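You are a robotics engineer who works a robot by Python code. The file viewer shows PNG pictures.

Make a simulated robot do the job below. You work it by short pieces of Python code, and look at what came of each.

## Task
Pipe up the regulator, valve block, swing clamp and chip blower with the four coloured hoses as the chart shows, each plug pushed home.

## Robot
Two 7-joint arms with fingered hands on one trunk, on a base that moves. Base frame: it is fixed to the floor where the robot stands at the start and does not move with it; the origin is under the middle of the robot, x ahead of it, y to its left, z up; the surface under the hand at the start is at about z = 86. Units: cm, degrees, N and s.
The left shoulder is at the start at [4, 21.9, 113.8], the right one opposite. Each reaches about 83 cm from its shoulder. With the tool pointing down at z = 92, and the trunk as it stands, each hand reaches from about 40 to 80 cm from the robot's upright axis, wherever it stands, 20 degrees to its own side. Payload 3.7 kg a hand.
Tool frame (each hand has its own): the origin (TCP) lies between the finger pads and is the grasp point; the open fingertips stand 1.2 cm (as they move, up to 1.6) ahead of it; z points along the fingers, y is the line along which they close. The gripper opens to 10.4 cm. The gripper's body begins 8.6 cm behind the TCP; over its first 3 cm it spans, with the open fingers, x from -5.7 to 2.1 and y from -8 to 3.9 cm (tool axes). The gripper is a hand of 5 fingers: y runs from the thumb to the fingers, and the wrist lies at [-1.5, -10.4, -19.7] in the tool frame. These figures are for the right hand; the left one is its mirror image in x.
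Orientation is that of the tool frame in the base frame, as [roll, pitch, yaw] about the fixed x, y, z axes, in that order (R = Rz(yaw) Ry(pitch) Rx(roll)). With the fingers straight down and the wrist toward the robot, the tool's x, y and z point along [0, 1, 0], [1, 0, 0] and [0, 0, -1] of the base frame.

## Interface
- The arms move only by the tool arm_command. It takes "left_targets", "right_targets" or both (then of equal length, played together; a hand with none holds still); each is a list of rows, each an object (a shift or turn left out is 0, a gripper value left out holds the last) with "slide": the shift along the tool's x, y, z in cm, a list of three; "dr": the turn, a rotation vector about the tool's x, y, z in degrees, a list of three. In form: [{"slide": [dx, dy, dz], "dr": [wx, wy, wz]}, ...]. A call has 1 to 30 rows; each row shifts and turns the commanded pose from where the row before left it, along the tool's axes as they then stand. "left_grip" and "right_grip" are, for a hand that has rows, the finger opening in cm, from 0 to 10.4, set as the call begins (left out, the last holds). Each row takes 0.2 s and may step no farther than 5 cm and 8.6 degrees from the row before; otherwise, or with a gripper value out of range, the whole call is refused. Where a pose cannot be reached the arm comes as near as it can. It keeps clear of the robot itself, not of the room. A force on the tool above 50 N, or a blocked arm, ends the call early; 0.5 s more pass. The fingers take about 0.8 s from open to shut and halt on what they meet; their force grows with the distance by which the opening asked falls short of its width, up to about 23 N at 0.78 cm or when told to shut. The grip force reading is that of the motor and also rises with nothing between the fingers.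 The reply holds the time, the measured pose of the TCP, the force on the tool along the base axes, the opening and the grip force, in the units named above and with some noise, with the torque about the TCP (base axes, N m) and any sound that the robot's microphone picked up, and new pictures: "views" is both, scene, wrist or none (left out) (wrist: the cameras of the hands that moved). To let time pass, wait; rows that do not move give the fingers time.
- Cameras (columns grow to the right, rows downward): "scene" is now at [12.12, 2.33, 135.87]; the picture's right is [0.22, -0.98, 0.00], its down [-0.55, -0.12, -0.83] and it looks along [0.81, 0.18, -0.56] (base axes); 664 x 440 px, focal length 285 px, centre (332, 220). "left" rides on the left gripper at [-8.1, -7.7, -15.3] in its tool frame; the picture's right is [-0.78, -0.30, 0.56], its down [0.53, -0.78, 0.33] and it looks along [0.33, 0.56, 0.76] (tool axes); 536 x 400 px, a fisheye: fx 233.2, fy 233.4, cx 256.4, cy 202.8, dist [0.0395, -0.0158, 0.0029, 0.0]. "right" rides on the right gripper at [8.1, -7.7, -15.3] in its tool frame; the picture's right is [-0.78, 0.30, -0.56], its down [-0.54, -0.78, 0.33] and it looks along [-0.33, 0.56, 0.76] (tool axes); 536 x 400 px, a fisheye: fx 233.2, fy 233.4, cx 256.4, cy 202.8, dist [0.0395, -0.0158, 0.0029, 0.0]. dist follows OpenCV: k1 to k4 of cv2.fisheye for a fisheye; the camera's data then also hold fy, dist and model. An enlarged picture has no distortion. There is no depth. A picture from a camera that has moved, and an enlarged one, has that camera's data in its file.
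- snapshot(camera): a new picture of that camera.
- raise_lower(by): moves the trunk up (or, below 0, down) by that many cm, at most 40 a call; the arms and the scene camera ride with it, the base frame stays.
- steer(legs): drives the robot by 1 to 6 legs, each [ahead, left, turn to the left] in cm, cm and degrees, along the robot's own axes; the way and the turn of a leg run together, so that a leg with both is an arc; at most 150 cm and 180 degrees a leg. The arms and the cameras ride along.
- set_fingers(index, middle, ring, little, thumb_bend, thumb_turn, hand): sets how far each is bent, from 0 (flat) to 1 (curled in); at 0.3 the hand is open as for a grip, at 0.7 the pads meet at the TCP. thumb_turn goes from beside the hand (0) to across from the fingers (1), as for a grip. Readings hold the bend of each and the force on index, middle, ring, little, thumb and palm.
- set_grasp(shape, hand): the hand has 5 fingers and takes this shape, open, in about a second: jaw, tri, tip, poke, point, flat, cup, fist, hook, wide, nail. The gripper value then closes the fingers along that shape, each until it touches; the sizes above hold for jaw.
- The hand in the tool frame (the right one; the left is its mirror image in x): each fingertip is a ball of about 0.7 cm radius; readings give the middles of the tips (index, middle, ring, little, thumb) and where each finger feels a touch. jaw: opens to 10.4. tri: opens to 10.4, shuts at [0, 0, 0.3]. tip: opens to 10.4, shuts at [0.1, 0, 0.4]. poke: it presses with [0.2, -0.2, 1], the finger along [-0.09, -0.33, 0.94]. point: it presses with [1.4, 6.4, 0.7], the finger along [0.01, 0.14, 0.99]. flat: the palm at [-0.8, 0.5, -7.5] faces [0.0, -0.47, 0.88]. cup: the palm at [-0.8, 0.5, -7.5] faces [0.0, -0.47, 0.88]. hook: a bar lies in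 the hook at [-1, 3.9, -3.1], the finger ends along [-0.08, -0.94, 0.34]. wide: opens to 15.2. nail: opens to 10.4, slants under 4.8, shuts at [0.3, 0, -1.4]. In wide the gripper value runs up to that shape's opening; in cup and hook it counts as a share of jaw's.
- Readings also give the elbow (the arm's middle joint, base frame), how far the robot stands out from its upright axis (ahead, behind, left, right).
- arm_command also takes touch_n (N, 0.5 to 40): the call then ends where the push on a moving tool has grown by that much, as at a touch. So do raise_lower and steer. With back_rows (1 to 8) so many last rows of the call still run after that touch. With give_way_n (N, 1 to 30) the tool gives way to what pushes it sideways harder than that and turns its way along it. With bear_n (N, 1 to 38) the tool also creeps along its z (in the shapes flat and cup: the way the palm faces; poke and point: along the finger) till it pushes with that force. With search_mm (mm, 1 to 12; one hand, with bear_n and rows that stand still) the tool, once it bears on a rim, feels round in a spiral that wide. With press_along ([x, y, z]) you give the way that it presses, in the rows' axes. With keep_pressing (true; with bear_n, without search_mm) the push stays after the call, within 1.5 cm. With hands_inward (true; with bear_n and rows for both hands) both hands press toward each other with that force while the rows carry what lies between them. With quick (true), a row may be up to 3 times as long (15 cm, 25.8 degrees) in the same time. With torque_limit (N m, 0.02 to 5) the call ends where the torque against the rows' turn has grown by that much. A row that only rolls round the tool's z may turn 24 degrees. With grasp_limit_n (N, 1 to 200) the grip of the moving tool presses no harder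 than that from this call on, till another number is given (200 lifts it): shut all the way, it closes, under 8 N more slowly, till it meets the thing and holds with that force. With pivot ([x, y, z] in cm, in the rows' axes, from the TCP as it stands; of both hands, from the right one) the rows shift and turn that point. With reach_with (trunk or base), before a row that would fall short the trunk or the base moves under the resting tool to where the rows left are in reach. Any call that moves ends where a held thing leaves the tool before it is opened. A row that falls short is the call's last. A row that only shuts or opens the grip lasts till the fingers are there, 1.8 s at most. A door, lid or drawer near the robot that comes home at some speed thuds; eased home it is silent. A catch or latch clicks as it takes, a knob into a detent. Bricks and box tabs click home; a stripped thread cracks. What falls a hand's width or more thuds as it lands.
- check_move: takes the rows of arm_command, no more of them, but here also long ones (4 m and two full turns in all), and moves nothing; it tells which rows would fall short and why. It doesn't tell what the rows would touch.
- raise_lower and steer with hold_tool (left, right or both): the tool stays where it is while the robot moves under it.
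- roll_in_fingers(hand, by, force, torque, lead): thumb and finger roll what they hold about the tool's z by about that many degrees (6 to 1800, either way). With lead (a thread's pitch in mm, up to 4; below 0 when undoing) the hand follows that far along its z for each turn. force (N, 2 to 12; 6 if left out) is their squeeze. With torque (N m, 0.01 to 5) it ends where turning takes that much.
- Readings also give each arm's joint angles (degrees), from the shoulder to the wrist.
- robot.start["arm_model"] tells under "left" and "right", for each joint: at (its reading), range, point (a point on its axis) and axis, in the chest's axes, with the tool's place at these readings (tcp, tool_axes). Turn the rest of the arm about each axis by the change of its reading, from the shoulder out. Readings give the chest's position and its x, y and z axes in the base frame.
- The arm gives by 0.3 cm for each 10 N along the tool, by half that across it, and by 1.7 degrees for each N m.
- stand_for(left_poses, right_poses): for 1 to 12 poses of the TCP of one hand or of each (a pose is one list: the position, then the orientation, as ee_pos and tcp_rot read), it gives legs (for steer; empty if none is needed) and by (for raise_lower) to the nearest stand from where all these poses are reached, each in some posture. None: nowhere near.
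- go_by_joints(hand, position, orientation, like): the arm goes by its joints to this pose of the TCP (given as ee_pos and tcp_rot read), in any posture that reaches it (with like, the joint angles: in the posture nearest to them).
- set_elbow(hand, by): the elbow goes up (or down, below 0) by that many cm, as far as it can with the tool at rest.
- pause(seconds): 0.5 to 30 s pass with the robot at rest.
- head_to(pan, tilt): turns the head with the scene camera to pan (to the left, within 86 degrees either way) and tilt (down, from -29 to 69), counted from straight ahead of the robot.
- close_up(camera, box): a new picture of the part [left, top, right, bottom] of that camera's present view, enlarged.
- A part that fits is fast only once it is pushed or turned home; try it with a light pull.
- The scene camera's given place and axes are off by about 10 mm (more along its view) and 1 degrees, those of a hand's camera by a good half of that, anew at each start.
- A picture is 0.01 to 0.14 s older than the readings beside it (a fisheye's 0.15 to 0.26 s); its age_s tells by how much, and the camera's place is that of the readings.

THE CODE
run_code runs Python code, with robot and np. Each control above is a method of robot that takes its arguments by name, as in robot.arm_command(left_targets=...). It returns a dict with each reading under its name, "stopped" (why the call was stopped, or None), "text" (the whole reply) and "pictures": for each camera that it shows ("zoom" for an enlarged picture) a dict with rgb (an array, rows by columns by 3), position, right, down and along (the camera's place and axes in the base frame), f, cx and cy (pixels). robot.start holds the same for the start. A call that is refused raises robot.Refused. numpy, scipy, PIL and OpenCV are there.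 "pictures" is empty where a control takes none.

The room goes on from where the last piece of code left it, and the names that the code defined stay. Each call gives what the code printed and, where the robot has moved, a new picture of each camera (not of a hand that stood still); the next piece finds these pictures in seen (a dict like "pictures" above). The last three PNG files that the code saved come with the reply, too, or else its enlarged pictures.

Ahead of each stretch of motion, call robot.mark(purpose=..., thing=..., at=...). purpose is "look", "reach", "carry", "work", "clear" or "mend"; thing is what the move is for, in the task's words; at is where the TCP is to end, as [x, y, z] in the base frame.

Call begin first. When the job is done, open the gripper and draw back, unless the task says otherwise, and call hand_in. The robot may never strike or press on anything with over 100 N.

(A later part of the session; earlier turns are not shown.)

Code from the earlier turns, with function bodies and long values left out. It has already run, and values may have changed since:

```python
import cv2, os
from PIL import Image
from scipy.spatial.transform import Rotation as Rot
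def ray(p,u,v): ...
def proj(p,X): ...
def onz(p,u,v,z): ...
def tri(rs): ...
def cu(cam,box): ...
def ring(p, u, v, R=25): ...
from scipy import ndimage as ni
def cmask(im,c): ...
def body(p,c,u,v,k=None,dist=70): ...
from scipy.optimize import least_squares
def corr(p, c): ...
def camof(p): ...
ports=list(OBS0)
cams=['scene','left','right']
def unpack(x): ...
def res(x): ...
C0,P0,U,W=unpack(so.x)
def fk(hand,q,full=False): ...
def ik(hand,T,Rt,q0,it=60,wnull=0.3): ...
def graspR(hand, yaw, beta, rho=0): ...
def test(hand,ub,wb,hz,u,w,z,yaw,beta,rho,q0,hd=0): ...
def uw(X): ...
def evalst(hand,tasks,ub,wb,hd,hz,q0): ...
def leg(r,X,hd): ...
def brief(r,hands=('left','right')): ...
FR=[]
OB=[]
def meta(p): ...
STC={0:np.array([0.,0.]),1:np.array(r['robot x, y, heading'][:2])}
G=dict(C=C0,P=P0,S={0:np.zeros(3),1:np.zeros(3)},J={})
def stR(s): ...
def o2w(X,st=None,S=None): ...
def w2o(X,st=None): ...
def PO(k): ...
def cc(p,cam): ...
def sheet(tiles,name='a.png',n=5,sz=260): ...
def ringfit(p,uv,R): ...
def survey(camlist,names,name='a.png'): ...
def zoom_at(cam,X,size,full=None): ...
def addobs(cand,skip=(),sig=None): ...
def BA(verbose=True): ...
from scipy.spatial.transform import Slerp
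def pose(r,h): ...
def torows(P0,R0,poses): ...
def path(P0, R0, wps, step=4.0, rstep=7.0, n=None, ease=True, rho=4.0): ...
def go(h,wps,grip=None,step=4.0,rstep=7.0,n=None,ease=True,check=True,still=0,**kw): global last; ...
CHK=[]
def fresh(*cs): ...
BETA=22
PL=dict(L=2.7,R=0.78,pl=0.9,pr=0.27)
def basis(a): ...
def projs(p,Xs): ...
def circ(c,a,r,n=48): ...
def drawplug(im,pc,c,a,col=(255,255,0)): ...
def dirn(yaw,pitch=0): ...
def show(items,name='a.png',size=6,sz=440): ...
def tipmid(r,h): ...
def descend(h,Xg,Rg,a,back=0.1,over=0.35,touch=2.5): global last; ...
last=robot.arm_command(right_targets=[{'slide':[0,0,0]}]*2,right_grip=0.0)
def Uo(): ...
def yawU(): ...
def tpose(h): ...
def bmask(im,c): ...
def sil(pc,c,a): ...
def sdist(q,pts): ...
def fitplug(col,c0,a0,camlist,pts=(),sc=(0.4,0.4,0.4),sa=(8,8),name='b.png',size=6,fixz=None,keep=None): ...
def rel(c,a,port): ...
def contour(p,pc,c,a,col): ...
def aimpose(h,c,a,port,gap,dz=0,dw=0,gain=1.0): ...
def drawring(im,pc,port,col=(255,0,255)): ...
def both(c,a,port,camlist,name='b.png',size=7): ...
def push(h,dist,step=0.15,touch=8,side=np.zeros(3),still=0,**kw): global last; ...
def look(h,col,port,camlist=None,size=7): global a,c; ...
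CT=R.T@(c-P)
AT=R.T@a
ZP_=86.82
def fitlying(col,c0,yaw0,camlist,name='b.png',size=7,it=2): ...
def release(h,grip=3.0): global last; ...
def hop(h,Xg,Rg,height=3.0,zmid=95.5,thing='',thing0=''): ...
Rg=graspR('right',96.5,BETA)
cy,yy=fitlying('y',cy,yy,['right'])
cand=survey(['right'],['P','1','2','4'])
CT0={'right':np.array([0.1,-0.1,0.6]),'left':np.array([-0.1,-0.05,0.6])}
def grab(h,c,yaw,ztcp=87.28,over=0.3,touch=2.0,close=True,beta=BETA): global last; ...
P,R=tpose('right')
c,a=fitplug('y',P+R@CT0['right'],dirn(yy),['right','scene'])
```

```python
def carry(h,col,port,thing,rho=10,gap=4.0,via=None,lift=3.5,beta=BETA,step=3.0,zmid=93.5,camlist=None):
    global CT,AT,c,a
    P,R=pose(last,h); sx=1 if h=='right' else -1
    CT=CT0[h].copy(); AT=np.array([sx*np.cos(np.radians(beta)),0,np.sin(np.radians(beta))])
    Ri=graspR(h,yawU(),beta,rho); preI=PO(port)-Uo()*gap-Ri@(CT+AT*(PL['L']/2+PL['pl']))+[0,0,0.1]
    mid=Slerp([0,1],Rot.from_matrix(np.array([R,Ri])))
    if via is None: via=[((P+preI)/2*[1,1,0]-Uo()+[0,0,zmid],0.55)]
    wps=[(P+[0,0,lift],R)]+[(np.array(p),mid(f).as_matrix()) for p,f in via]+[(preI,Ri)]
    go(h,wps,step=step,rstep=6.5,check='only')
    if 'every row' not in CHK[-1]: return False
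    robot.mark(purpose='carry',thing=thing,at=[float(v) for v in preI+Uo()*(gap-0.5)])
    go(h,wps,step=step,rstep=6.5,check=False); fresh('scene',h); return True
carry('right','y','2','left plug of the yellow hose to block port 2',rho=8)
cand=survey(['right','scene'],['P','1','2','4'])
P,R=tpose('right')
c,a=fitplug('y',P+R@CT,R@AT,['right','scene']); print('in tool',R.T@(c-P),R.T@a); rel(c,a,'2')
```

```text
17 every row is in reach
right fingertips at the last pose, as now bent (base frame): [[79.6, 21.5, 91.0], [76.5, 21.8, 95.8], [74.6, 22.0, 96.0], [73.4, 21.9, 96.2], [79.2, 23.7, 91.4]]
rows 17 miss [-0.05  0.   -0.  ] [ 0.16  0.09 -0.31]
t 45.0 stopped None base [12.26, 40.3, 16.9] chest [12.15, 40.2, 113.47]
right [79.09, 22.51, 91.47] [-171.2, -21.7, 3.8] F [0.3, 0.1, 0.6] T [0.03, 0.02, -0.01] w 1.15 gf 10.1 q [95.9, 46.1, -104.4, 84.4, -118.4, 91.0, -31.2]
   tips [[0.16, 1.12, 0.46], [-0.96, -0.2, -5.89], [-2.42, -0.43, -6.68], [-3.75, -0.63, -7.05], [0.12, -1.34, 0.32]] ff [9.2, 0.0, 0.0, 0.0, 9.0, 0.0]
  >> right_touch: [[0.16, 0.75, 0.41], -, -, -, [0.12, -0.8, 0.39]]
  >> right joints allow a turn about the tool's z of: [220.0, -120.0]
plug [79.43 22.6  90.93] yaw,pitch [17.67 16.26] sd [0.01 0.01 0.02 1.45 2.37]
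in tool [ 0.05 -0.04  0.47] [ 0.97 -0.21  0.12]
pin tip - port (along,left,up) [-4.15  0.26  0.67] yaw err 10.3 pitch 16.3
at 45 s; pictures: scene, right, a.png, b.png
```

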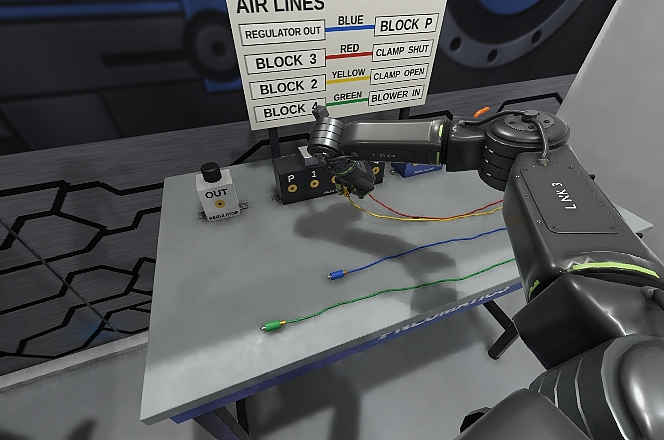

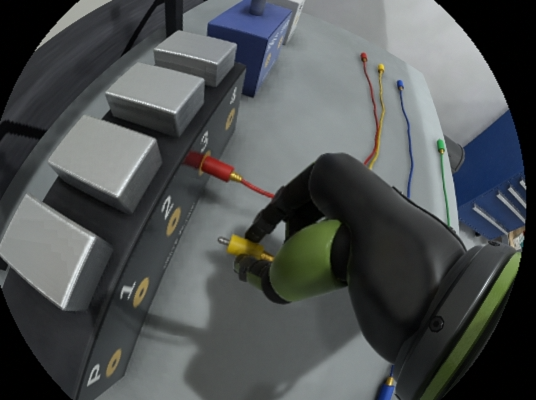

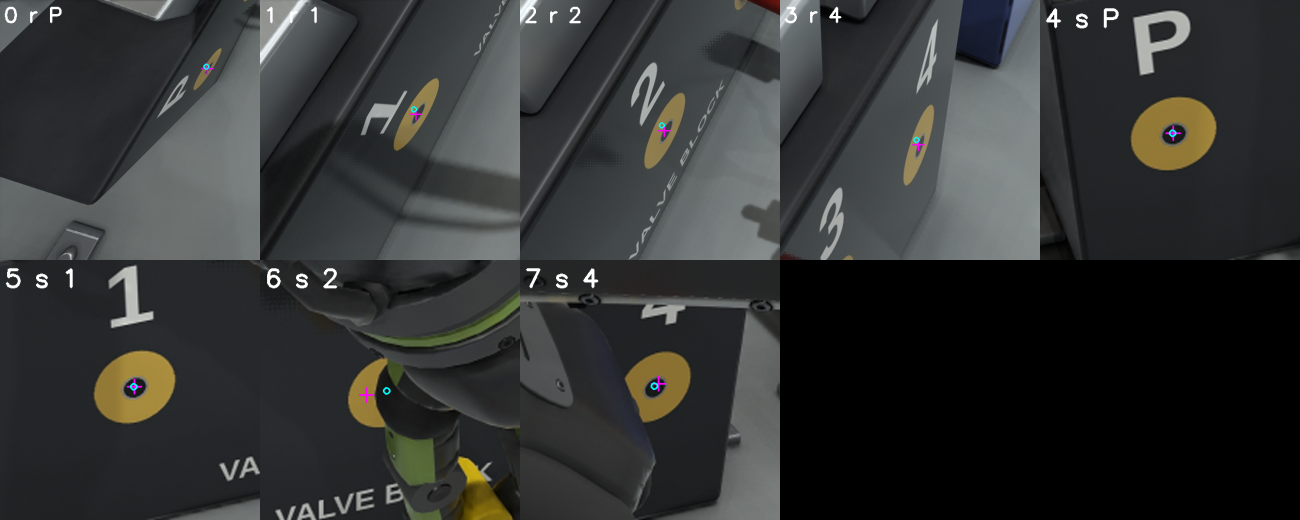

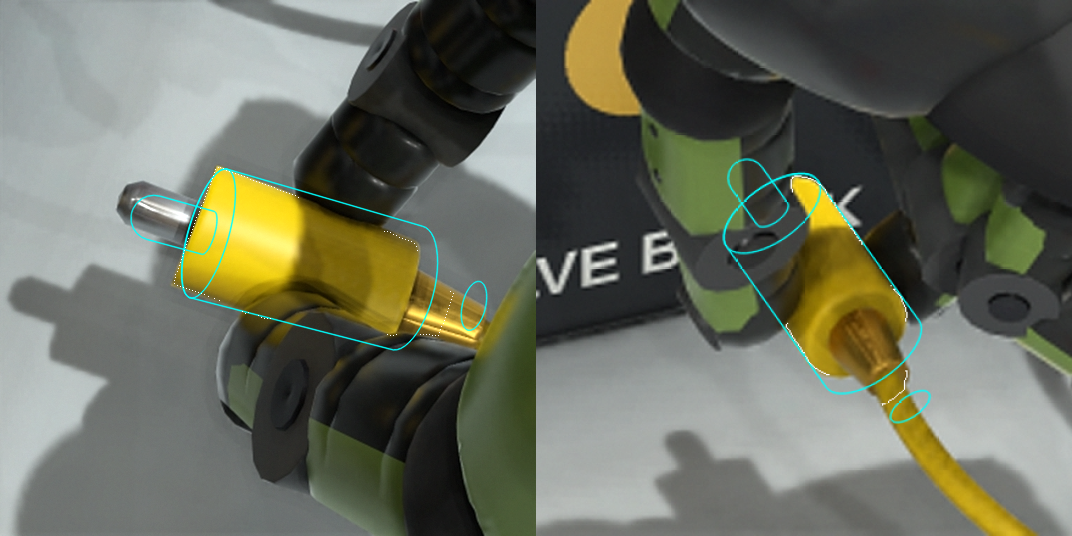

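```python
import inspect
JIT=[.08]*3+[.08]*3
def BA(verbose=True):
    pl=G['pl']; nS=len(STC); nF=len(FR)
    U_=G.get('U',U);W_=G.get('W',W)
    x0=np.r_[np.concatenate([G['C'][c] for c in cams]),np.degrees(np.arctan2(U_[1],U_[0])),G['P']['P']@U_,G['P']['P'][2],G['P']['rL'][2],[G['P'][k]@W_ for k in ports],
       np.concatenate([G['P'][k][:2] for k in pl]),np.concatenate([G['S'].get(s,G['S'][max(G['S'])]) for s in range(1,nS)]),np.concatenate([G['J'].get(i,np.zeros(6)) for i in range(nF)])]
    i1=31+2*len(pl); i2=i1+3*(nS-1)
    pre=[]
    for k,fi,p,u,v,sg in OB:
        o,d=ray(p,u,v); Rm=Rot.from_matrix(np.array([p['right'],p['down'],p['along']]).T).as_matrix(); pre.append((o,Rm,Rm.T@d))
    Oo=np.array([a[0] for a in pre]);Rm=np.array([a[1] for a in pre]);Dc=np.array([a[2] for a in pre])
    fi=np.array([o[1] for o in OB]); ci=np.array([cams.index(FR[i]['cam']) for i in fi]); si=np.array([FR[i]['st'] for i in fi]); sg=np.array([o[5] for o in OB])
    names=ports+pl; ki=np.array([names.index(o[0]) for o in OB]); cen=np.array([np.r_[STC[s],0] for s in range(nS)])
    def un(x):
        th,u0,zp,zt=x[18:22]; U=np.array([np.cos(np.radians(th)),np.sin(np.radians(th)),0]);W=np.array([-U[1],U[0],0])
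        P=np.vstack([U*u0+np.outer(x[22:31],W)+[0,0,zp],np.c_[x[31:i1].reshape(-1,2),np.full(len(pl),zt)]])
        return x[:18].reshape(3,6),P,np.vstack([np.zeros(3),x[i1:i2].reshape(-1,3)]),x[i2:].reshape(-1,6),U,W
    def errs(x):
        C,P,S,J,_,_=un(x); c=C[ci]+J[fi]
        o=Oo+np.einsum('nij,nj->ni',Rm,c[:,:3]); d=np.einsum('nij,nj->ni',Rm,Rot.from_rotvec(np.radians(c[:,3:])).apply(Dc))
        Rs=Rot.from_rotvec(np.c_[np.zeros((len(si),2)),np.radians(S[si,2])])
        o=Rs.apply(o-cen[si])+cen[si]+np.c_[S[si,:2],np.zeros(len(si))]; d=Rs.apply(d)
        e=P[ki]-o; n=np.linalg.norm(e,axis=1); return np.cross(d,e/n[:,None]),n
    def f(x):
        C,P,S,J,_,_=un(x); e,n=errs(x)
        sc_=np.array([[.6,.6,1.1]+[.65]*3,[.35,.35,.7]+[.4]*3,[.35,.35,.7]+[.4]*3])
        rr=[(e/sg[:,None]).ravel(),(C/sc_).ravel(),(np.diff(S,axis=0)/[1.5,1.5,1.5]).ravel(),(J/JIT).ravel(),[(x[21]-G['ztouch'])/0.08]]
        return np.concatenate(rr)
    s=least_squares(f,x0,loss='soft_l1',f_scale=2.5,x_scale='jac',max_nfev=30)
    C,P,S,J,G['U'],G['W']=un(s.x)
    G['C']={c:C[i] for i,c in enumerate(cams)};G['P']=dict(zip(names,P));G['S']=dict(enumerate(S));G['J']=dict(enumerate(J))
    sd=np.sqrt(np.diag(np.linalg.inv(s.jac.T@s.jac)))
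    e,n=errs(s.x); en=np.linalg.norm(e,axis=1)
    print('cost',round(s.cost,1),'n',len(OB),'th,u,zport,zplug',s.x[18:22],'sd',sd[18:22])
    if verbose:
        print('w',s.x[22:31])
        for i,c in enumerate(cams): print(c,C[i],sd[6*i:6*i+6])
        print('S',S[1:],'J last',J[-2:])
        print('worst',[(OB[i][0],OB[i][1],float(round(en[i]*n[i],2))) for i in np.argsort(-en/sg)[:5]])
def cc(p,cam):
    # mount correction plus this very frame's own jitter, if it is in the fit
    for k,fi,q,u,v,sg in OB[::-1][:40]:
        if FR[fi]['cam']==cam and fi in G['J'] and np.allclose(q['position'],p['position']) and np.allclose(q['along'],p['along']):
            return corr(p,G['C'][cam]+G['J'][fi])
    return corr(p,G['C'][cam])
def contour(p,pc,c,a,col):
    m=bmask(p['rgb'],col).astype(np.uint8); scale=p['f']/((c-pc['position'])@pc['along'])
    ell=lambda d:cv2.getStructuringElement(cv2.MORPH_ELLIPSE,(int(d*scale)|1,)*2)
    if col=='y':
        f=cv2.GaussianBlur(p['rgb'],(0,0),1.5).astype(float); r,g,b=f[...,0],f[...,1],f[...,2]
        m&=((g-b)>0.765*(r-b)).astype(np.uint8)
        fe=np.zeros_like(m); cv2.fillConvexPoly(fe,cv2.convexHull(np.round(projs(pc,np.vstack([circ(c-a*1.55,a,0.42),circ(c-a*3.2,a,0.5)]))).astype(np.int32)),1); m&=1-fe
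    mo=cv2.morphologyEx(m,cv2.MORPH_OPEN,ell(0.09))
    reg=np.zeros_like(m); cv2.fillConvexPoly(reg,cv2.convexHull(np.round(sil(pc,c,a)).astype(np.int32)),1)
    mo&=cv2.dilate(reg,ell(0.9)); lab,n=ni.label(mo)
    i=max(range(1,n+1),key=lambda i:((lab==i)&(reg>0)).sum())
    m=(lab==i).astype(np.uint8)
    cs=max(cv2.findContours(m,cv2.RETR_EXTERNAL,cv2.CHAIN_APPROX_NONE)[0],key=len)[:,0].astype(float)
    hull=cv2.convexHull(cs.astype(np.float32)); d=np.array([cv2.pointPolygonTest(hull,(float(x),float(y)),True) for x,y in cs])
    cs=cs[d<0.025*scale]
    return cs[::max(1,len(cs)//120)],scale
addobs(cand,skip=(6,7)); BA()
PL.update(R=0.73,L=2.58)
c,a=fitplug('y',P+R@CT,R@AT,['right','scene'],sa=(5,5)); 
c,a=fitplug('y',c,a,['right','scene'],sa=(5,5));print('in tool',R.T@(c-P),R.T@a); rel(c,a,'2')
```

```text
cost 32.1 n 109 th,u,zport,zplug [ 7.84 88.64 90.82 86.79] sd [0.16 0.14 0.09 0.08]
w [ 42.84  24.84  18.83  12.83   6.84   0.85 -12.61 -19.58 -33.04]
scene [-0.4   0.33 -0.07  0.05  0.17  0.25] [0.17 0.16 0.15 0.13 0.14 0.11]
left [ 0.16  0.18  0.31  0.23 -0.07  0.52] [0.18 0.15 0.16 0.17 0.14 0.14]
right [ 0.34  0.23  1.24  0.52  0.05 -0.  ] [0.06 0.07 0.1  0.08 0.09 0.12]
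S [[0.38 0.74 0.36]] J last [[-0.04 -0.07  0.01  0.01  0.01  0.04]
 [-0.   -0.   -0.    0.   -0.01 -0.  ]]
worst [('yL', 4, 0.09), ('bL', 0, 0.12), ('bL', 3, 0.08), ('rR', 4, 0.12), ('gL', 0, 0.11)]
plug [79.66 22.67 90.82] yaw,pitch [8.44 3.1 ] sd [0.01 0.01 0.01 0.34 0.54]
plug [79.66 22.67 90.81] yaw,pitch [8.48 3.18] sd [0.01 0.01 0.01 0.35 0.55]
in tool [ 0.23 -0.06  0.67] [ 0.95 -0.03  0.33]
pin tip - port (along,left,up) [-3.78 -0.12  0.12] yaw err 1.0 pitch 3.2
at 45 s; pictures: b.png
```

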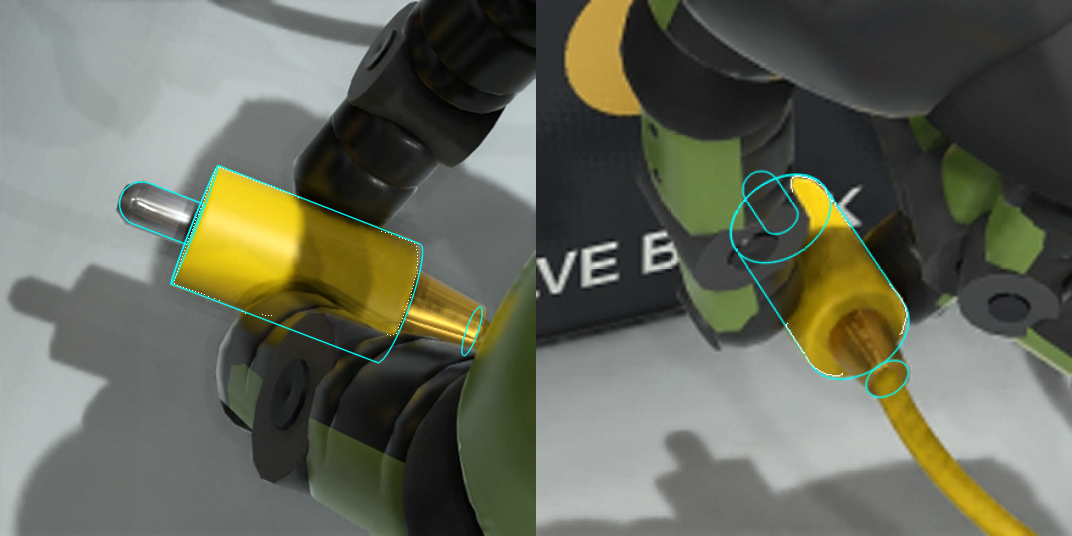

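```python
def near(h,col,port,gain=0.65,gap=0.5,dz=0.0,dw=0.0,camlist=None):
    global CT,AT
    P,R=tpose(h); CT=R.T@(c-P); AT=R.T@a
    T,RT=aimpose(h,c,a,port,gap,dz=dz,dw=dw,gain=gain)
    go(h,[(T,RT)],n=5,check=False)
    look(h,col,port,camlist)
near('right','y','2')
```

```text
rows 5 miss [-0.05  0.09  0.05] [ 0.05 -0.06  0.21]
t 46.5 stopped None base [12.26, 40.3, 16.9] chest [12.16, 40.21, 113.47]
right [82.29, 23.18, 91.5] [-171.3, -19.7, 3.4] F [-0.3, 0.3, 0.8] T [0.02, -0.01, -0.03] w 1.16 gf 10.6 q [94.8, 40.1, -103.7, 71.4, -116.3, 89.2, -38.2]
   tips [[0.16, 1.12, 0.46], [-0.96, -0.2, -5.89], [-2.42, -0.43, -6.68], [-3.75, -0.63, -7.05], [0.32, -1.29, 0.28]] ff [9.1, 0.0, 0.0, 0.0, 8.6, 0.0]
  >> right_touch: [[0.27, 0.77, 0.38], -, -, -, [0.22, -0.76, 0.41]]
  >> right joints allow a turn about the tool's z of: [60.0, -110.0]
plug [82.97 23.18 90.84] yaw,pitch [3.97 3.35] sd [0.01 0.01 0.01 0.32 0.5 ]
pin tip - port (along,left,up) [-0.44 -0.22  0.15] yaw err -3.5 pitch 3.3
in tool [ 0.26 -0.04  0.71] [0.96 0.03 0.28] was [ 0.23 -0.06  0.67] [ 0.95 -0.03  0.33]
at 46 s; pictures: scene, right, b.png
```

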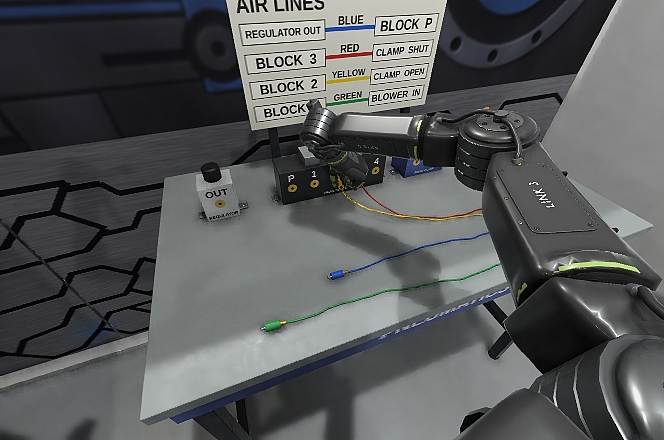

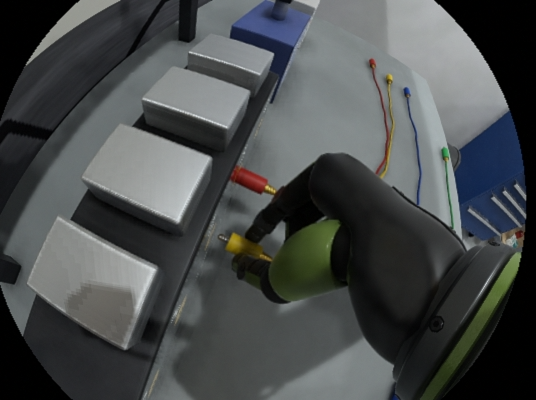

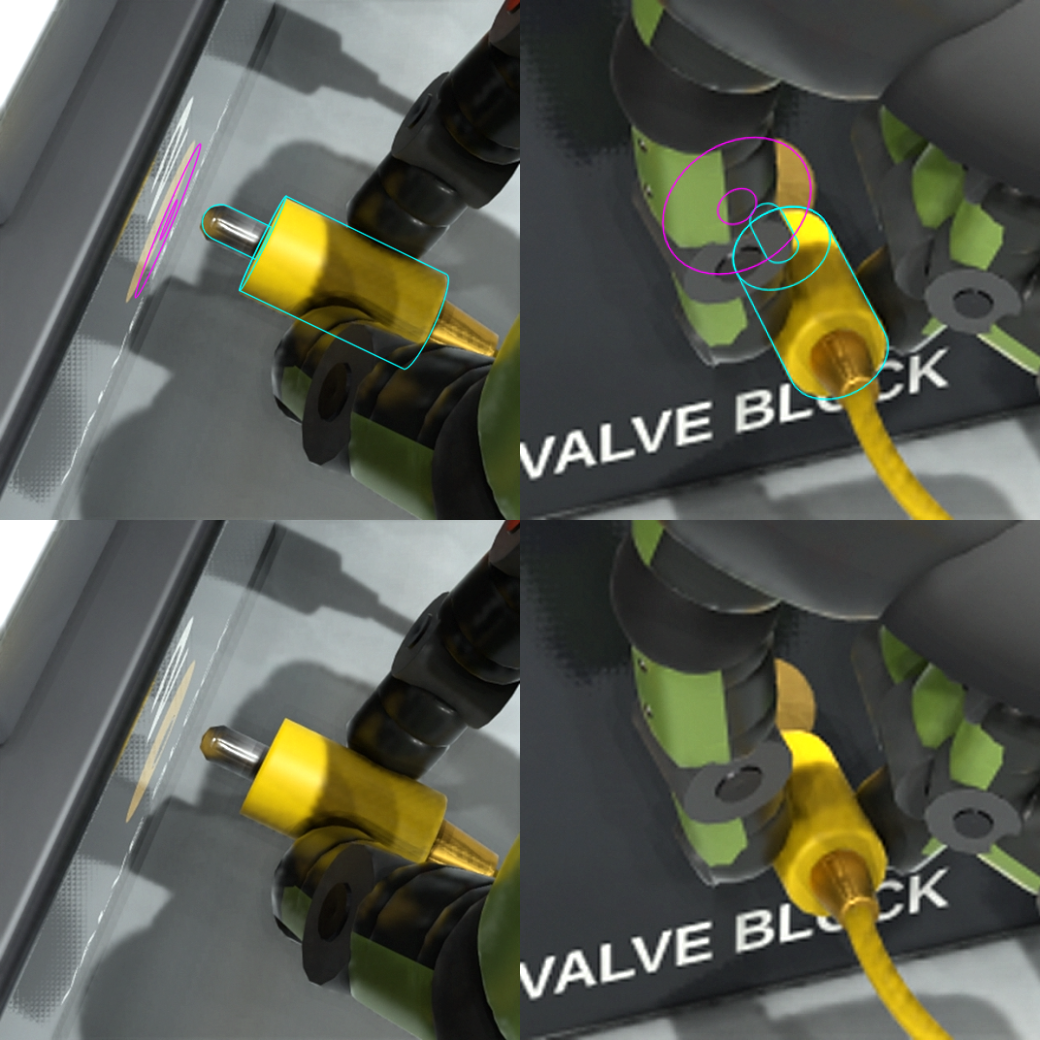

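```python
G['shift']={}
_cc=cc
def cc(p,cam):
    q=_cc(p,cam); s=G['shift'].get(cam)
    if s is not None and np.allclose(s[0],p['position']): q['position']=q['position']+s[1]
    return q
def tiering(cam,port,wid=0.45):
    G['shift'].pop(cam,None)
    X=PO(port); p=zoom_at(cam,X,5); pc=cc(p,cam); dep=(X-pc['position'])@pc['along']; scale=p['f']/dep
    q=projs(pc,circ(X,Uo(),1.2)); reg=np.zeros(p['rgb'].shape[:2],np.uint8); cv2.fillConvexPoly(reg,cv2.convexHull(np.round(q).astype(np.int32)),1)
    reg=cv2.dilate(reg,cv2.getStructuringElement(cv2.MORPH_ELLIPSE,(int(2*wid*scale)|1,)*2))
    f=cv2.GaussianBlur(p['rgb'],(0,0),1.0).astype(float); d=(f[...,0]-f[...,2])*(reg>0)*(f[...,1]>0.7*f[...,0])
    m=d>0.4*np.percentile(d[reg>0],99); lab,n=ni.label(m); i=max(range(1,n+1),key=lambda i:(lab==i).sum())
    yy,xx=np.nonzero(ni.binary_fill_holes(lab==i)); uv=np.array([xx.mean(),yy.mean()]); uv0=(q.max(0)+q.min(0))/2
    ext=np.hypot(np.ptp(xx),np.ptp(yy))/np.hypot(*np.ptp(q,axis=0))
    dl=-((uv-uv0)[0]*pc['right']+(uv-uv0)[1]*pc['down'])/scale; v=(X-pc['position']);v/=np.linalg.norm(v); dl-=v*(dl@v)
    print('ring shift',cam,dl,'extent ratio',round(ext,2))
    if 0.85<ext<1.15 and np.linalg.norm(dl)<0.4: G['shift'][cam]=(np.array(p['position']),dl)
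def tiescene(names):
    G['shift'].pop('scene',None); ds=[]
    for k in names:
        X=PO(k); p=zoom_at('scene',X,7); pc=cc(p,'scene'); dep=(X-pc['position'])@pc['along']; scale=p['f']/dep; uv0=projs(pc,[X])[0]
        b=ringfit(p,uv0,0.3*scale)
        if b is None: continue
        e=np.array(b[1:3])-uv0; ds.append(-(e[0]*pc['right']+e[1]*pc['down'])/scale)
    if ds: print('scene shifts',*ds); G['shift']['scene']=(np.array(p['position']),np.median(ds,axis=0))
def look(h,col,port,camlist=None,size=7,tie=None,new=True):
    global c,a
    camlist=camlist or [h,'scene']
    if new: fresh(*set(camlist+[h]))
    P,R=tpose(h)
    try: tiering(h,port)
    except Exception as ex: print('no ring',ex)
    tiescene(tie or TIE)
    c,a=fitplug(col,P+R@CT,R@AT,camlist,sc=(.3,.3,.15),sa=(4,4),size=size); rel(c,a,port); print('in tool',R.T@(c-P),R.T@a,'was',CT,AT)
    both(c,a,port,camlist)
TIE=['P','1']
look('right','y','2',new=False)
```

```text
ring shift right [-0.09 -0.13  0.02] extent ratio 0.99
scene shifts [0.01 0.02 0.  ] [0.01 0.01 0.01]
plug [82.89 23.14 90.89] yaw,pitch [0.64 2.82] sd [0.01 0.01 0.01 0.33 0.53]
pin tip - port (along,left,up) [-0.54 -0.37  0.18] yaw err -6.8 pitch 2.8
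in tool [ 0.19 -0.02  0.63] [0.96 0.09 0.28] was [ 0.23 -0.06  0.67] [ 0.95 -0.03  0.33]
at 46 s; pictures: b.png
```

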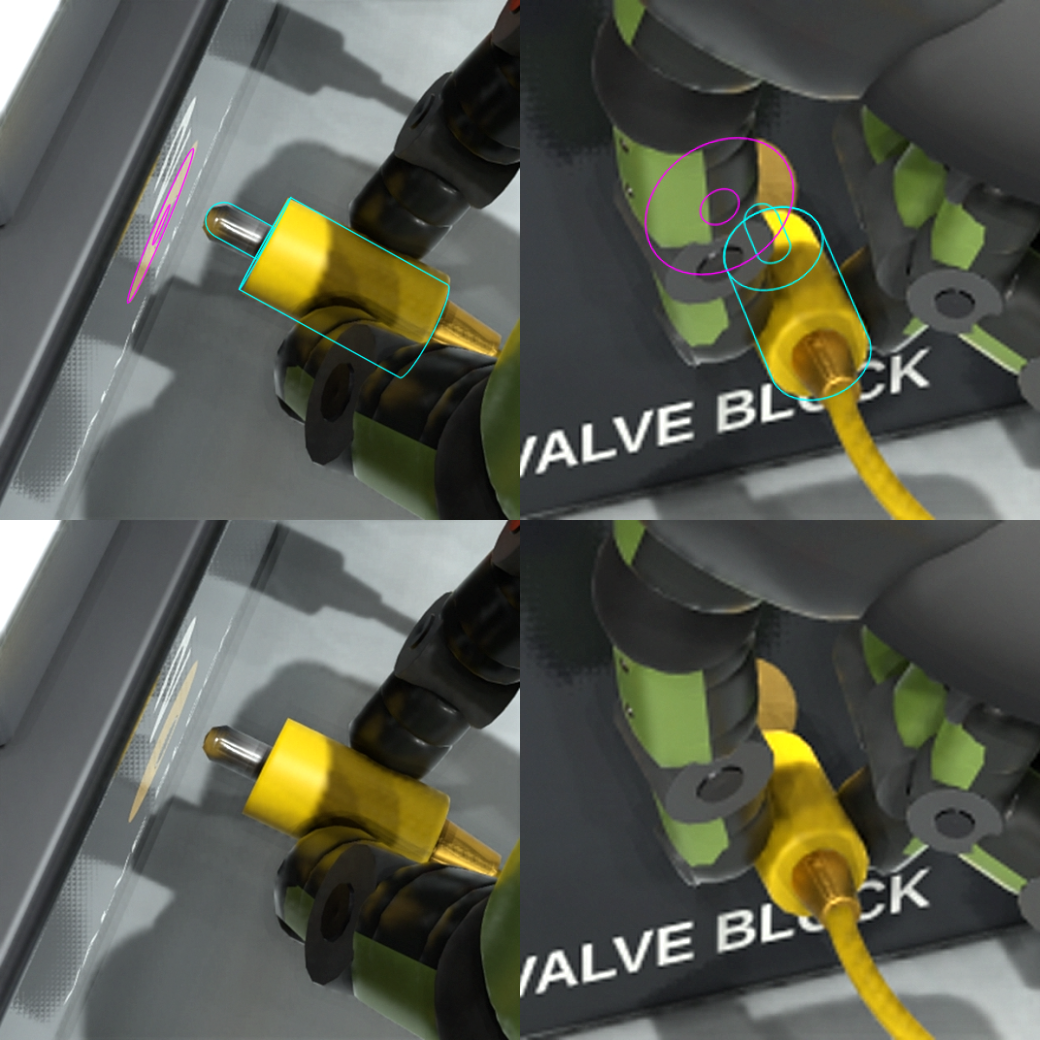

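```python
def tiering(cam,port,wid=0.35):
    G['shift'].pop(cam,None)
    X=PO(port); p=zoom_at(cam,X,5); pc=cc(p,cam); dep=(X-pc['position'])@pc['along']; scale=p['f']/dep
    q=projs(pc,circ(X,Uo(),1.2,180)); reg=np.zeros(p['rgb'].shape[:2],np.uint8); cv2.fillConvexPoly(reg,cv2.convexHull(np.round(q).astype(np.int32)),1)
    reg=cv2.dilate(reg,cv2.getStructuringElement(cv2.MORPH_ELLIPSE,(int(2*wid*scale)|1,)*2))
    f=cv2.GaussianBlur(p['rgb'],(0,0),1.0).astype(float); d=(f[...,0]-f[...,2])*(reg>0)*(f[...,1]>0.7*f[...,0])
    m=d>0.35*np.percentile(d[reg>0],95); lab,n=ni.label(m); i=max(range(1,n+1),key=lambda i:(lab==i).sum())
    yy,xx=np.nonzero(lab==i); pts=np.c_[xx,yy].astype(float); E=np.linalg.svd(q-q.mean(0),full_matrices=False)[2]
    A=pts@E.T;B=q@E.T; e=((A.max(0)+A.min(0))-(B.max(0)+B.min(0)))/2@E; ext=np.ptp(A[:,0])/np.ptp(B[:,0])
    dl=-(e[0]*pc['right']+e[1]*pc['down'])/scale; v=(X-pc['position']);v/=np.linalg.norm(v); dl-=v*(dl@v)
    print('ring shift',cam,dl,'extent ratio',round(ext,2))
    if 0.9<ext<1.1 and np.linalg.norm(dl)<0.4: G['shift'][cam]=(np.array(p['position']),dl)
def fitplug(col,c0,a0,camlist,pts=(),sc=(0.4,0.4,0.4),sa=(8,8),name='b.png',size=6,keep=None):
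    V=keep or []
    if not keep:
      for cam in camlist:
        p=zoom_at(cam,c0+0.3*a0,size); pc=cc(p,cam); cs,scale=contour(p,pc,c0,a0,col); V.append((cam,p,pc,cs,scale))
    y0=np.degrees(np.arctan2(a0[1],a0[0])); p0=np.degrees(np.arcsin(a0[2]))
    def f(x,s):
        c=x[:3];a=dirn(x[3],x[4]); rr=[(c-c0)/sc,[(x[3]-y0)/sa[0],(x[4]-p0)/sa[1]],x[5:]/0.04]
        for i,(cam,p,pc,cs,scale) in enumerate(V):
            sh=x[5+2*i:7+2*i]*scale
            d=(sdist(sil(pc,c,a)+sh,cs)+0.5)/scale
            rr.append(np.sign(d)*np.sqrt(np.log1p((d/np.where(d>0,1.5*s,s))**2))*np.where(d>0,1.5,1)*s/0.02*0.45)
        for vi,t,u,v in pts:
            rr.append((projs(V[vi][2],[c+t*a])[0]+x[5+2*vi:7+2*vi]*V[vi][4]-[u,v])/V[vi][4]/0.015)
        return np.concatenate(rr)
    x=np.r_[c0,y0,p0,np.zeros(2*len(V))]
    for s in (0.2,0.06,0.025):
        xs=np.r_[.1,.1,.1,2,2,np.full(2*len(V),.05)]; xb=x.copy()
        so_=least_squares(lambda t:f(xb+(t-1)*xs,s),np.ones(len(x)),diff_step=1e-3); x=xb+(so_.x-1)*xs
    sd=np.sqrt(np.diag(np.linalg.inv(so_.jac.T@so_.jac)))*xs
    c=x[:3];a=dirn(x[3],x[4]); tiles=[]
    for cam,p,pc,cs,scale in V:
        im=cv2.convertScaleAbs(p['rgb'],alpha=1.4); drawplug(im,pc,c,a,(0,255,255))
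        q=projs(pc,circ(c-a*(PL['L']/2+0.95),a,0.3)); cv2.polylines(im,[np.round(q*16).astype(np.int32)],True,(0,255,255),1,cv2.LINE_AA,4)
        for u,v in cs: im[int(v),int(u)]=(255,0,255)
        tiles.append(im)
    sheet(tiles,name,len(tiles),536); print('plug',c,'yaw,pitch',x[3:5],'sd',sd[:5],'shifts',x[5:])
    G['V']=V
    return c,a
look('right','y','2',new=False)
```

```text
ring shift right [-0.09 -0.06  0.01] extent ratio 1.0
scene shifts [0.01 0.02 0.  ] [0.01 0.01 0.01]
plug [82.9  23.17 90.87] yaw,pitch [2.98 2.68] sd [0.04 0.03 0.04 0.34 0.55] shifts [ 0.02 -0.   -0.03 -0.02]
pin tip - port (along,left,up) [-0.51 -0.26  0.15] yaw err -4.5 pitch 2.7
in tool [ 0.2  -0.04  0.66] [0.96 0.05 0.29] was [ 0.23 -0.06  0.67] [ 0.95 -0.03  0.33]
at 46 s; pictures: b.png
```

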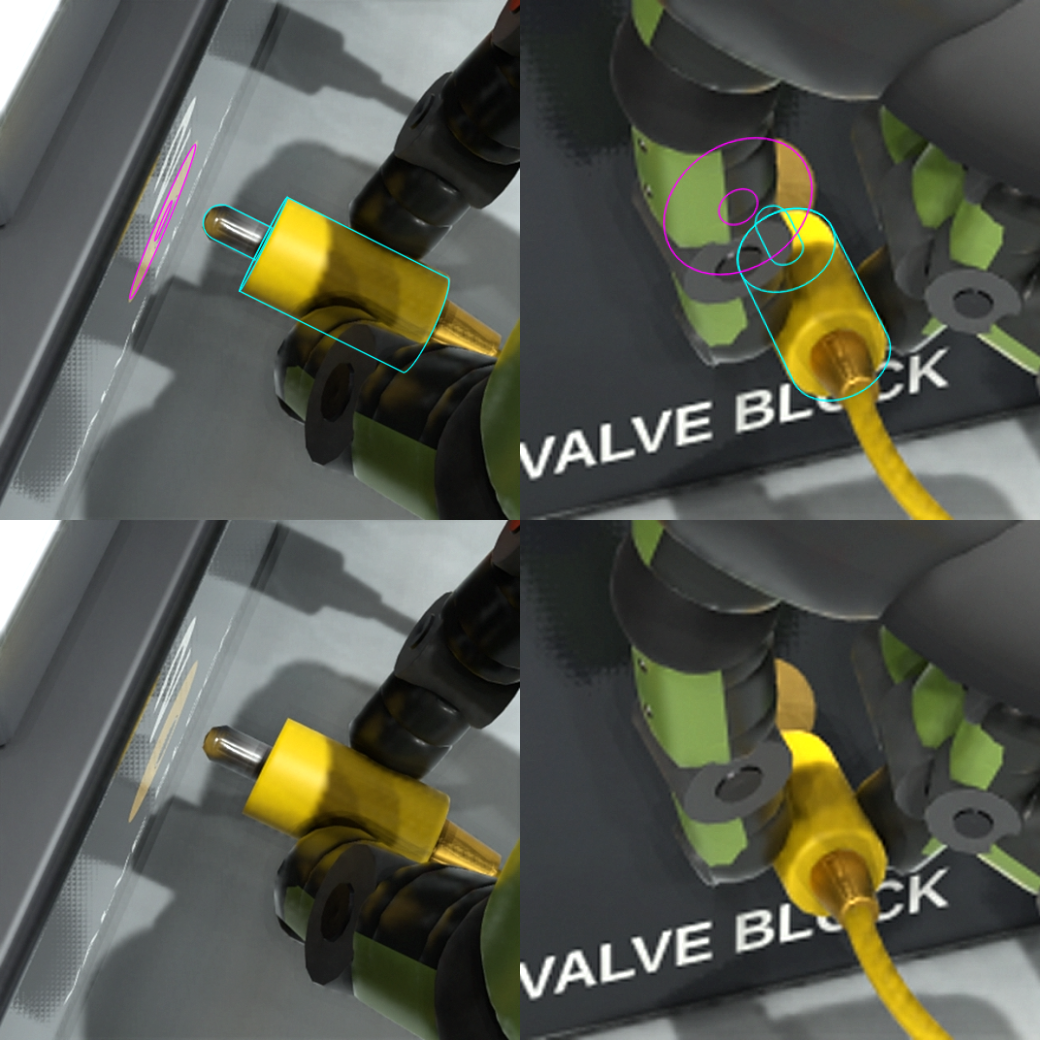

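```python
def enter(h,col,port,gain=0.8,depth=0.65,touch=6,dz=0,dw=0,camlist=None):
    global last,CT,AT
    P,R=tpose(h); CT=R.T@(c-P); AT=R.T@a
    T,RT=aimpose(h,c,a,port,0.25,dz=dz,dw=dw,gain=gain); P0,R0=pose(last,h); u=Uo()
    sl=Slerp([0,1],Rot.from_matrix(np.array([R0,RT])))
    ps=[(P0+(T-P0)*f,sl(f).as_matrix()) for f in (0.5,1.0)]
    n=int(np.ceil((0.25+depth)/0.15)); ps+=[(T+u*(0.25+depth)*(i+1)/n,RT) for i in range(n)]
    robot.mark(purpose='work',thing=THING,at=[float(v) for v in T+u*1.17])
    last=robot.arm_command(**{h+'_targets':torows(P0,R0,ps)},touch_n=touch); brief(last,(h,))
    F=np.array(last[h+'_force']); print('F',np.array([F@u,F@np.cross([0,0,1],u),F[2]]))
    fresh(*set((camlist or [h,'scene'])+[h])); look2(h,col,port,camlist)
def look2(h,col,port,camlist=None):
    global c,a
    camlist=camlist or [h,'scene']; P,R=tpose(h); tiescene(TIE)
    c,a=fitplug(col,P+R@CT,R@AT,camlist,sc=(.3,.3,.15),sa=(4,4),size=7); rel(c,a,port); both(c,a,port,camlist)
THING='left plug of the yellow hose into block port 2'
enter('right','y','2')
```

```text
t 48.5 stopped None base [12.25, 40.3, 16.9] chest [12.11, 40.31, 113.48]
right [83.27, 23.22, 91.44] [-171.5, -17.3, 7.0] F [-4.4, -1.8, 1.2] T [-0.01, -0.01, 0.0] w 1.0 gf 23.2 q [94.6, 38.5, -103.4, 66.6, -115.0, 87.6, -45.2]
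   tips [[0.16, 1.12, 0.46], [-0.96, -0.2, -5.89], [-2.42, -0.43, -6.68], [-3.75, -0.63, -7.05], [0.04, -1.23, 0.29]] ff [19.5, 0.0, 0.0, 0.1, 19.0, 0.1]
  >> right_touch: [[0.05, 0.67, 0.44], -, -, -, [-0.07, -0.66, 0.26]]
  >> right joints allow a turn about the tool's z of: [40.0, -100.0]
F [-4.6  -1.21  1.2 ]
scene shifts [0.01 0.02 0.  ] [0.01 0.01 0.01]
plug [83.39 23.32 90.79] yaw,pitch [10.5  -5.92] sd [0.04 0.04 0.05 1.18 1.66] shifts [-0.03  0.05  0.06 -0.01]
pin tip - port (along,left,up) [-0.01  0.12 -0.25] yaw err 3.0 pitch -5.9
at 49 s; pictures: scene, right, b.png
```

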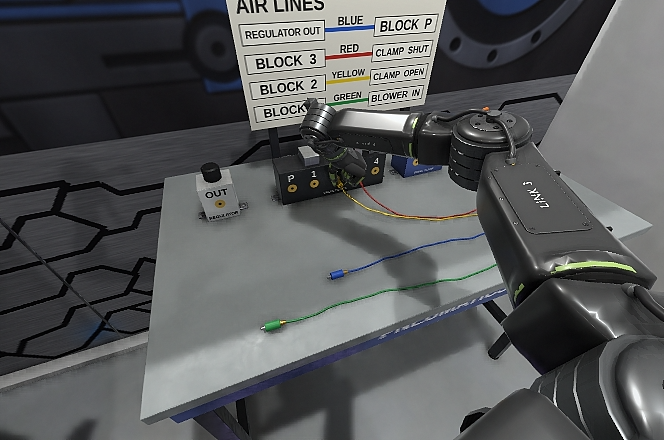

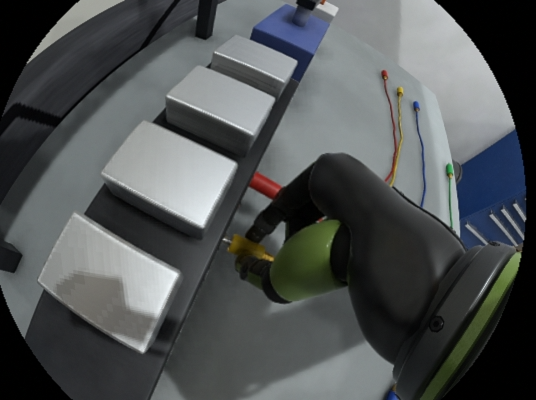

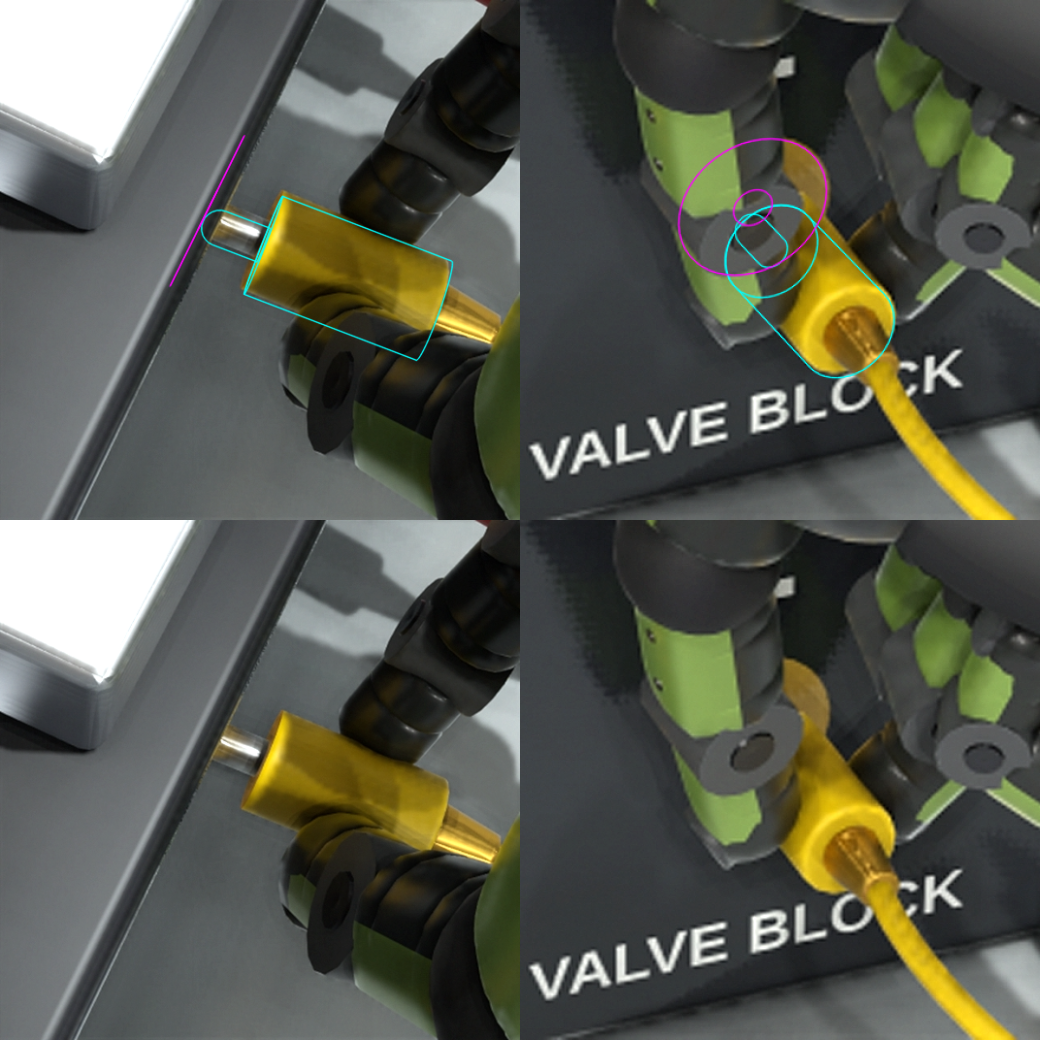

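```python
V=G['V']; ims=[]
for cam,p,pc,cs,scale in V:
    im=cv2.convertScaleAbs(p['rgb'],alpha=2.0)
    for u,v in cs: im[int(v),int(u)]=(255,0,255)
    ims.append(im)
sheet(ims,'a.png',2,700)
print([v[1]['rgb'].shape for v in V], tpose('right')[0], pose(last,'right')[0])
```

```text
[(536, 536, 3), (440, 664, 3)] [83.2  23.08 91.44] [83.27 23.22 91.44]
at 49 s; pictures: a.png
```

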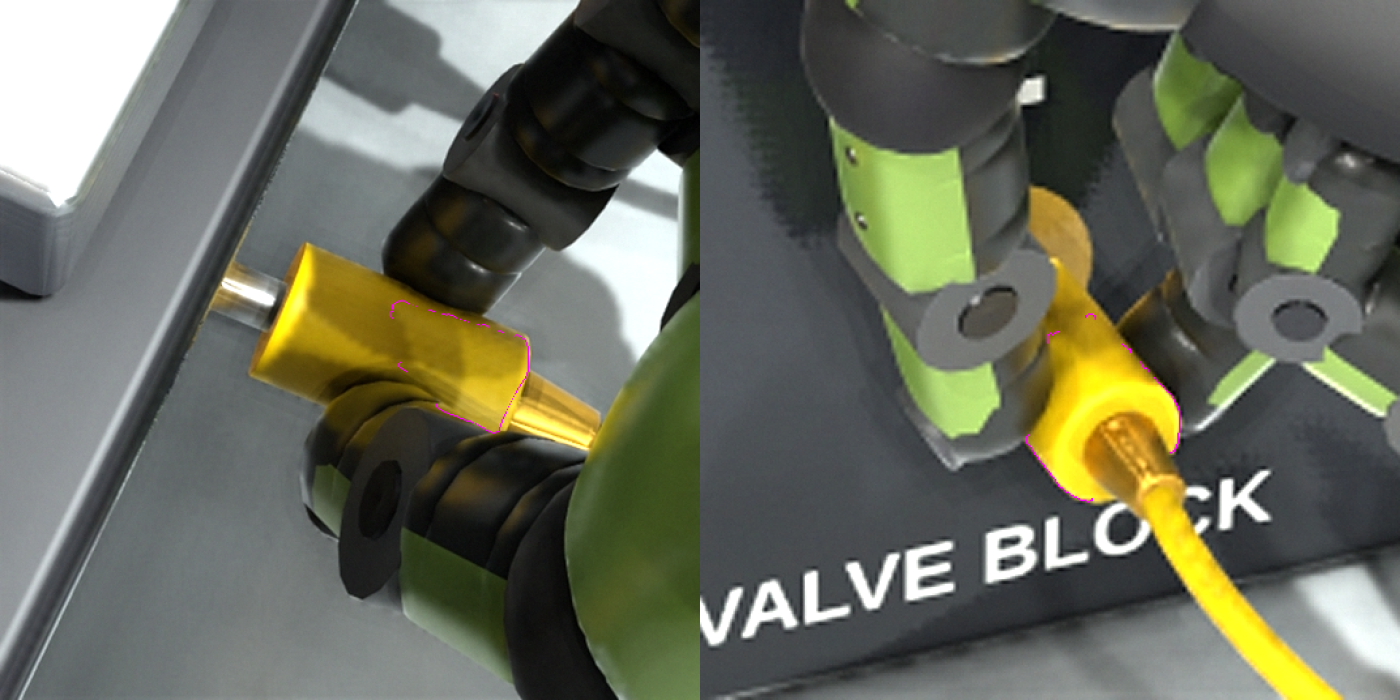

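```python
w_=np.cross([0,0,1],Uo())
push('right',1.2,step=0.15,touch=12,side=-0.06*w_+[0,0,0.12])
```

```text
t 50.7 stopped stopped in row 8 (right hand): the force on the tool changed by as much as was asked; the commanded pose now lies on the row's line, as far along as the tool got base [12.27, 40.3, 17.0] chest [12.07, 40.28, 113.48]
right [83.71, 23.09, 91.56] [-171.7, -16.7, 6.6] F [-7.5, -3.8, 1.5] T [-0.03, -0.02, -0.05] w 0.92 gf 23.4 q [94.5, 37.2, -103.2, 63.6, -114.4, 87.8, -46.8]
   tips [[0.16, 1.12, 0.46], [-0.96, -0.2, -5.89], [-2.42, -0.43, -6.68], [-3.75, -0.63, -7.05], [-0.24, -1.17, 0.27]] ff [20.1, 0.0, 0.0, 0.0, 19.4, 0.1]
  >> right_touch: [[-0.04, 0.64, 0.55], -, -, -, [-0.31, -0.59, 0.3]]
  >> right joints allow a turn about the tool's z of: [40.0, -100.0]
  >> stopped in row 8 (right hand): the force on the tool changed by as much as was asked; the commanded pose now lies on the row's line, as far along as the tool got
went [ 0.42 -0.19  0.12] F [-7.93 -2.79  1.5 ]
at 51 s; pictures: scene, right
```

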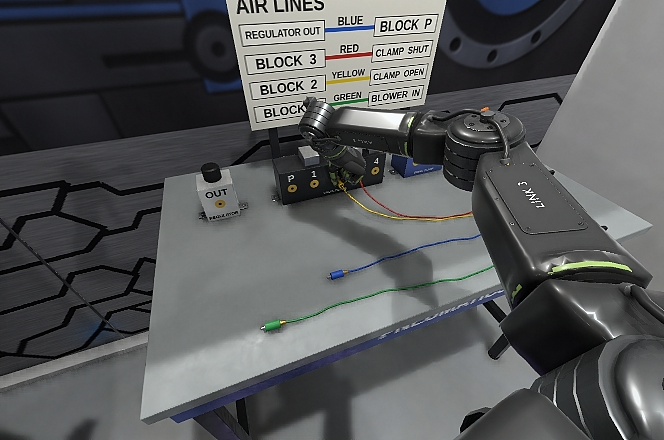

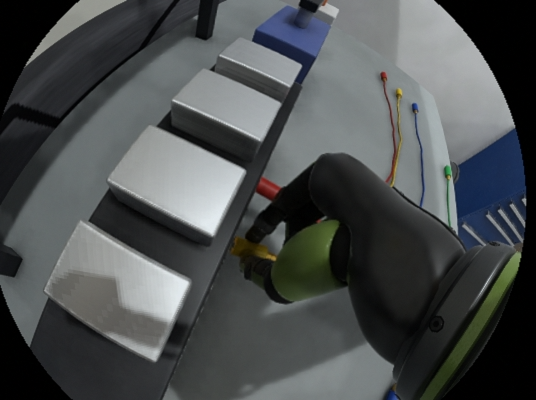

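```python
def raw(h,port,name='a.png',size=7,camlist=None,gain=2.0):
    camlist=camlist or [h,'scene']; fresh(*camlist); ims=[]
    for cam in camlist:
        p=zoom_at(cam,PO(port)-Uo()*1.5,size); im=cv2.convertScaleAbs(p['rgb'],alpha=gain); ims.append(im)
    sheet(ims,name,len(ims),700 if len(ims)<3 else 520)
raw('right','2')
```

```text
at 51 s; pictures: a.png
```

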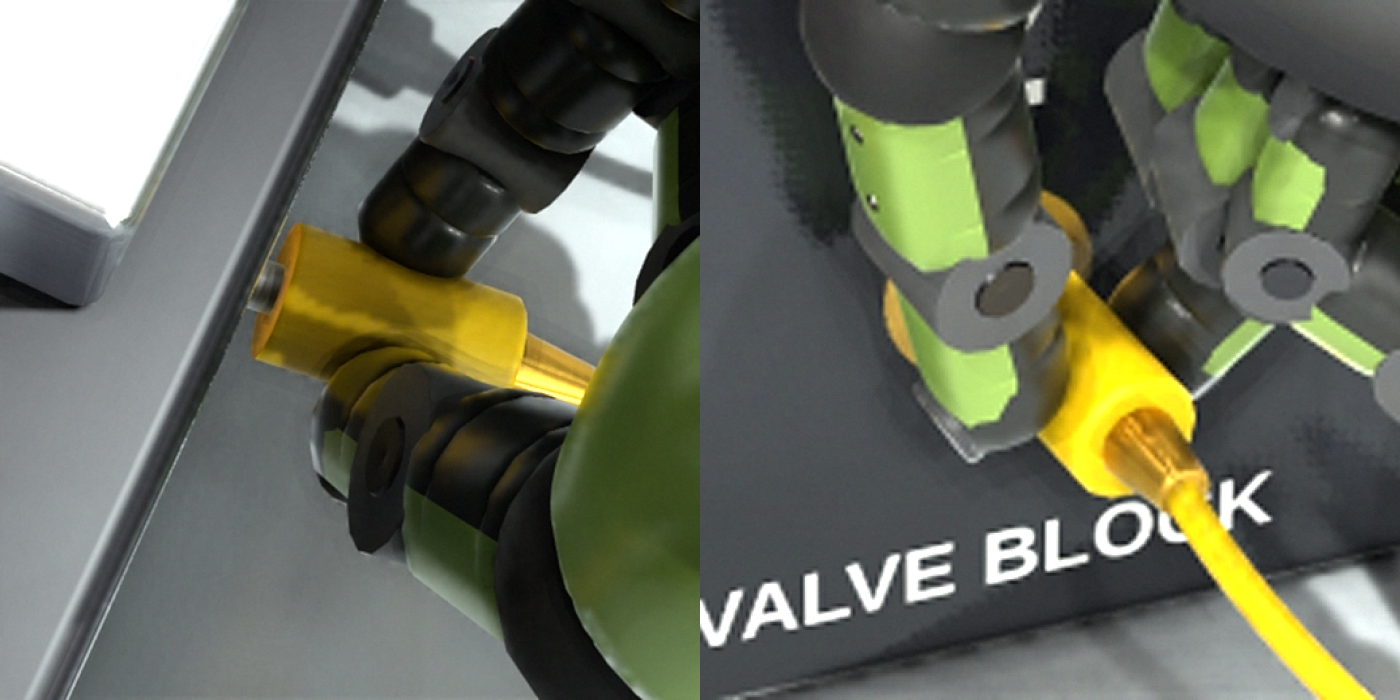

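```python
P0,R0=pose(last,'right'); u=Uo()
sd_=0.24*w_+np.array([0,0,0.2])
ps=[(P0+sd_*0.5-0.05*u,R0),(P0+sd_-0.05*u,R0)]+[(P0+sd_+u*0.15*i,R0) for i in range(1,6)]
last=robot.arm_command(right_targets=torows(P0,R0,ps),touch_n=10); brief(last,('right',))
F=np.array(last['right_force']); print(F@u,F@w_,F[2])
raw('right','2')
```

```text
t 52.4 stopped None base [12.24, 40.3, 16.9] chest [11.98, 40.17, 113.52]
right [84.22, 23.11, 91.81] [-171.6, -16.7, 6.6] F [-13.9, -5.2, 1.2] T [-0.03, 0.1, -0.1] w 0.87 gf 23.3 q [94.4, 36.1, -103.0, 61.3, -114.2, 87.6, -48.0]
   tips [[0.16, 1.12, 0.46], [-0.96, -0.2, -5.89], [-2.42, -0.43, -6.68], [-3.75, -0.63, -7.05], [-0.73, -1.1, 0.12]] ff [20.0, 0.0, 0.1, 0.0, 18.1, 0.1]
  >> right_touch: [[0.04, 0.69, 0.45], -, -, -, [-0.6, -0.5, 0.27]]
  >> right joints allow a turn about the tool's z of: [30.0, -100.0]
-14.458978698981454 -3.344837063655057 1.2
at 52 s; pictures: scene, right, a.png
```

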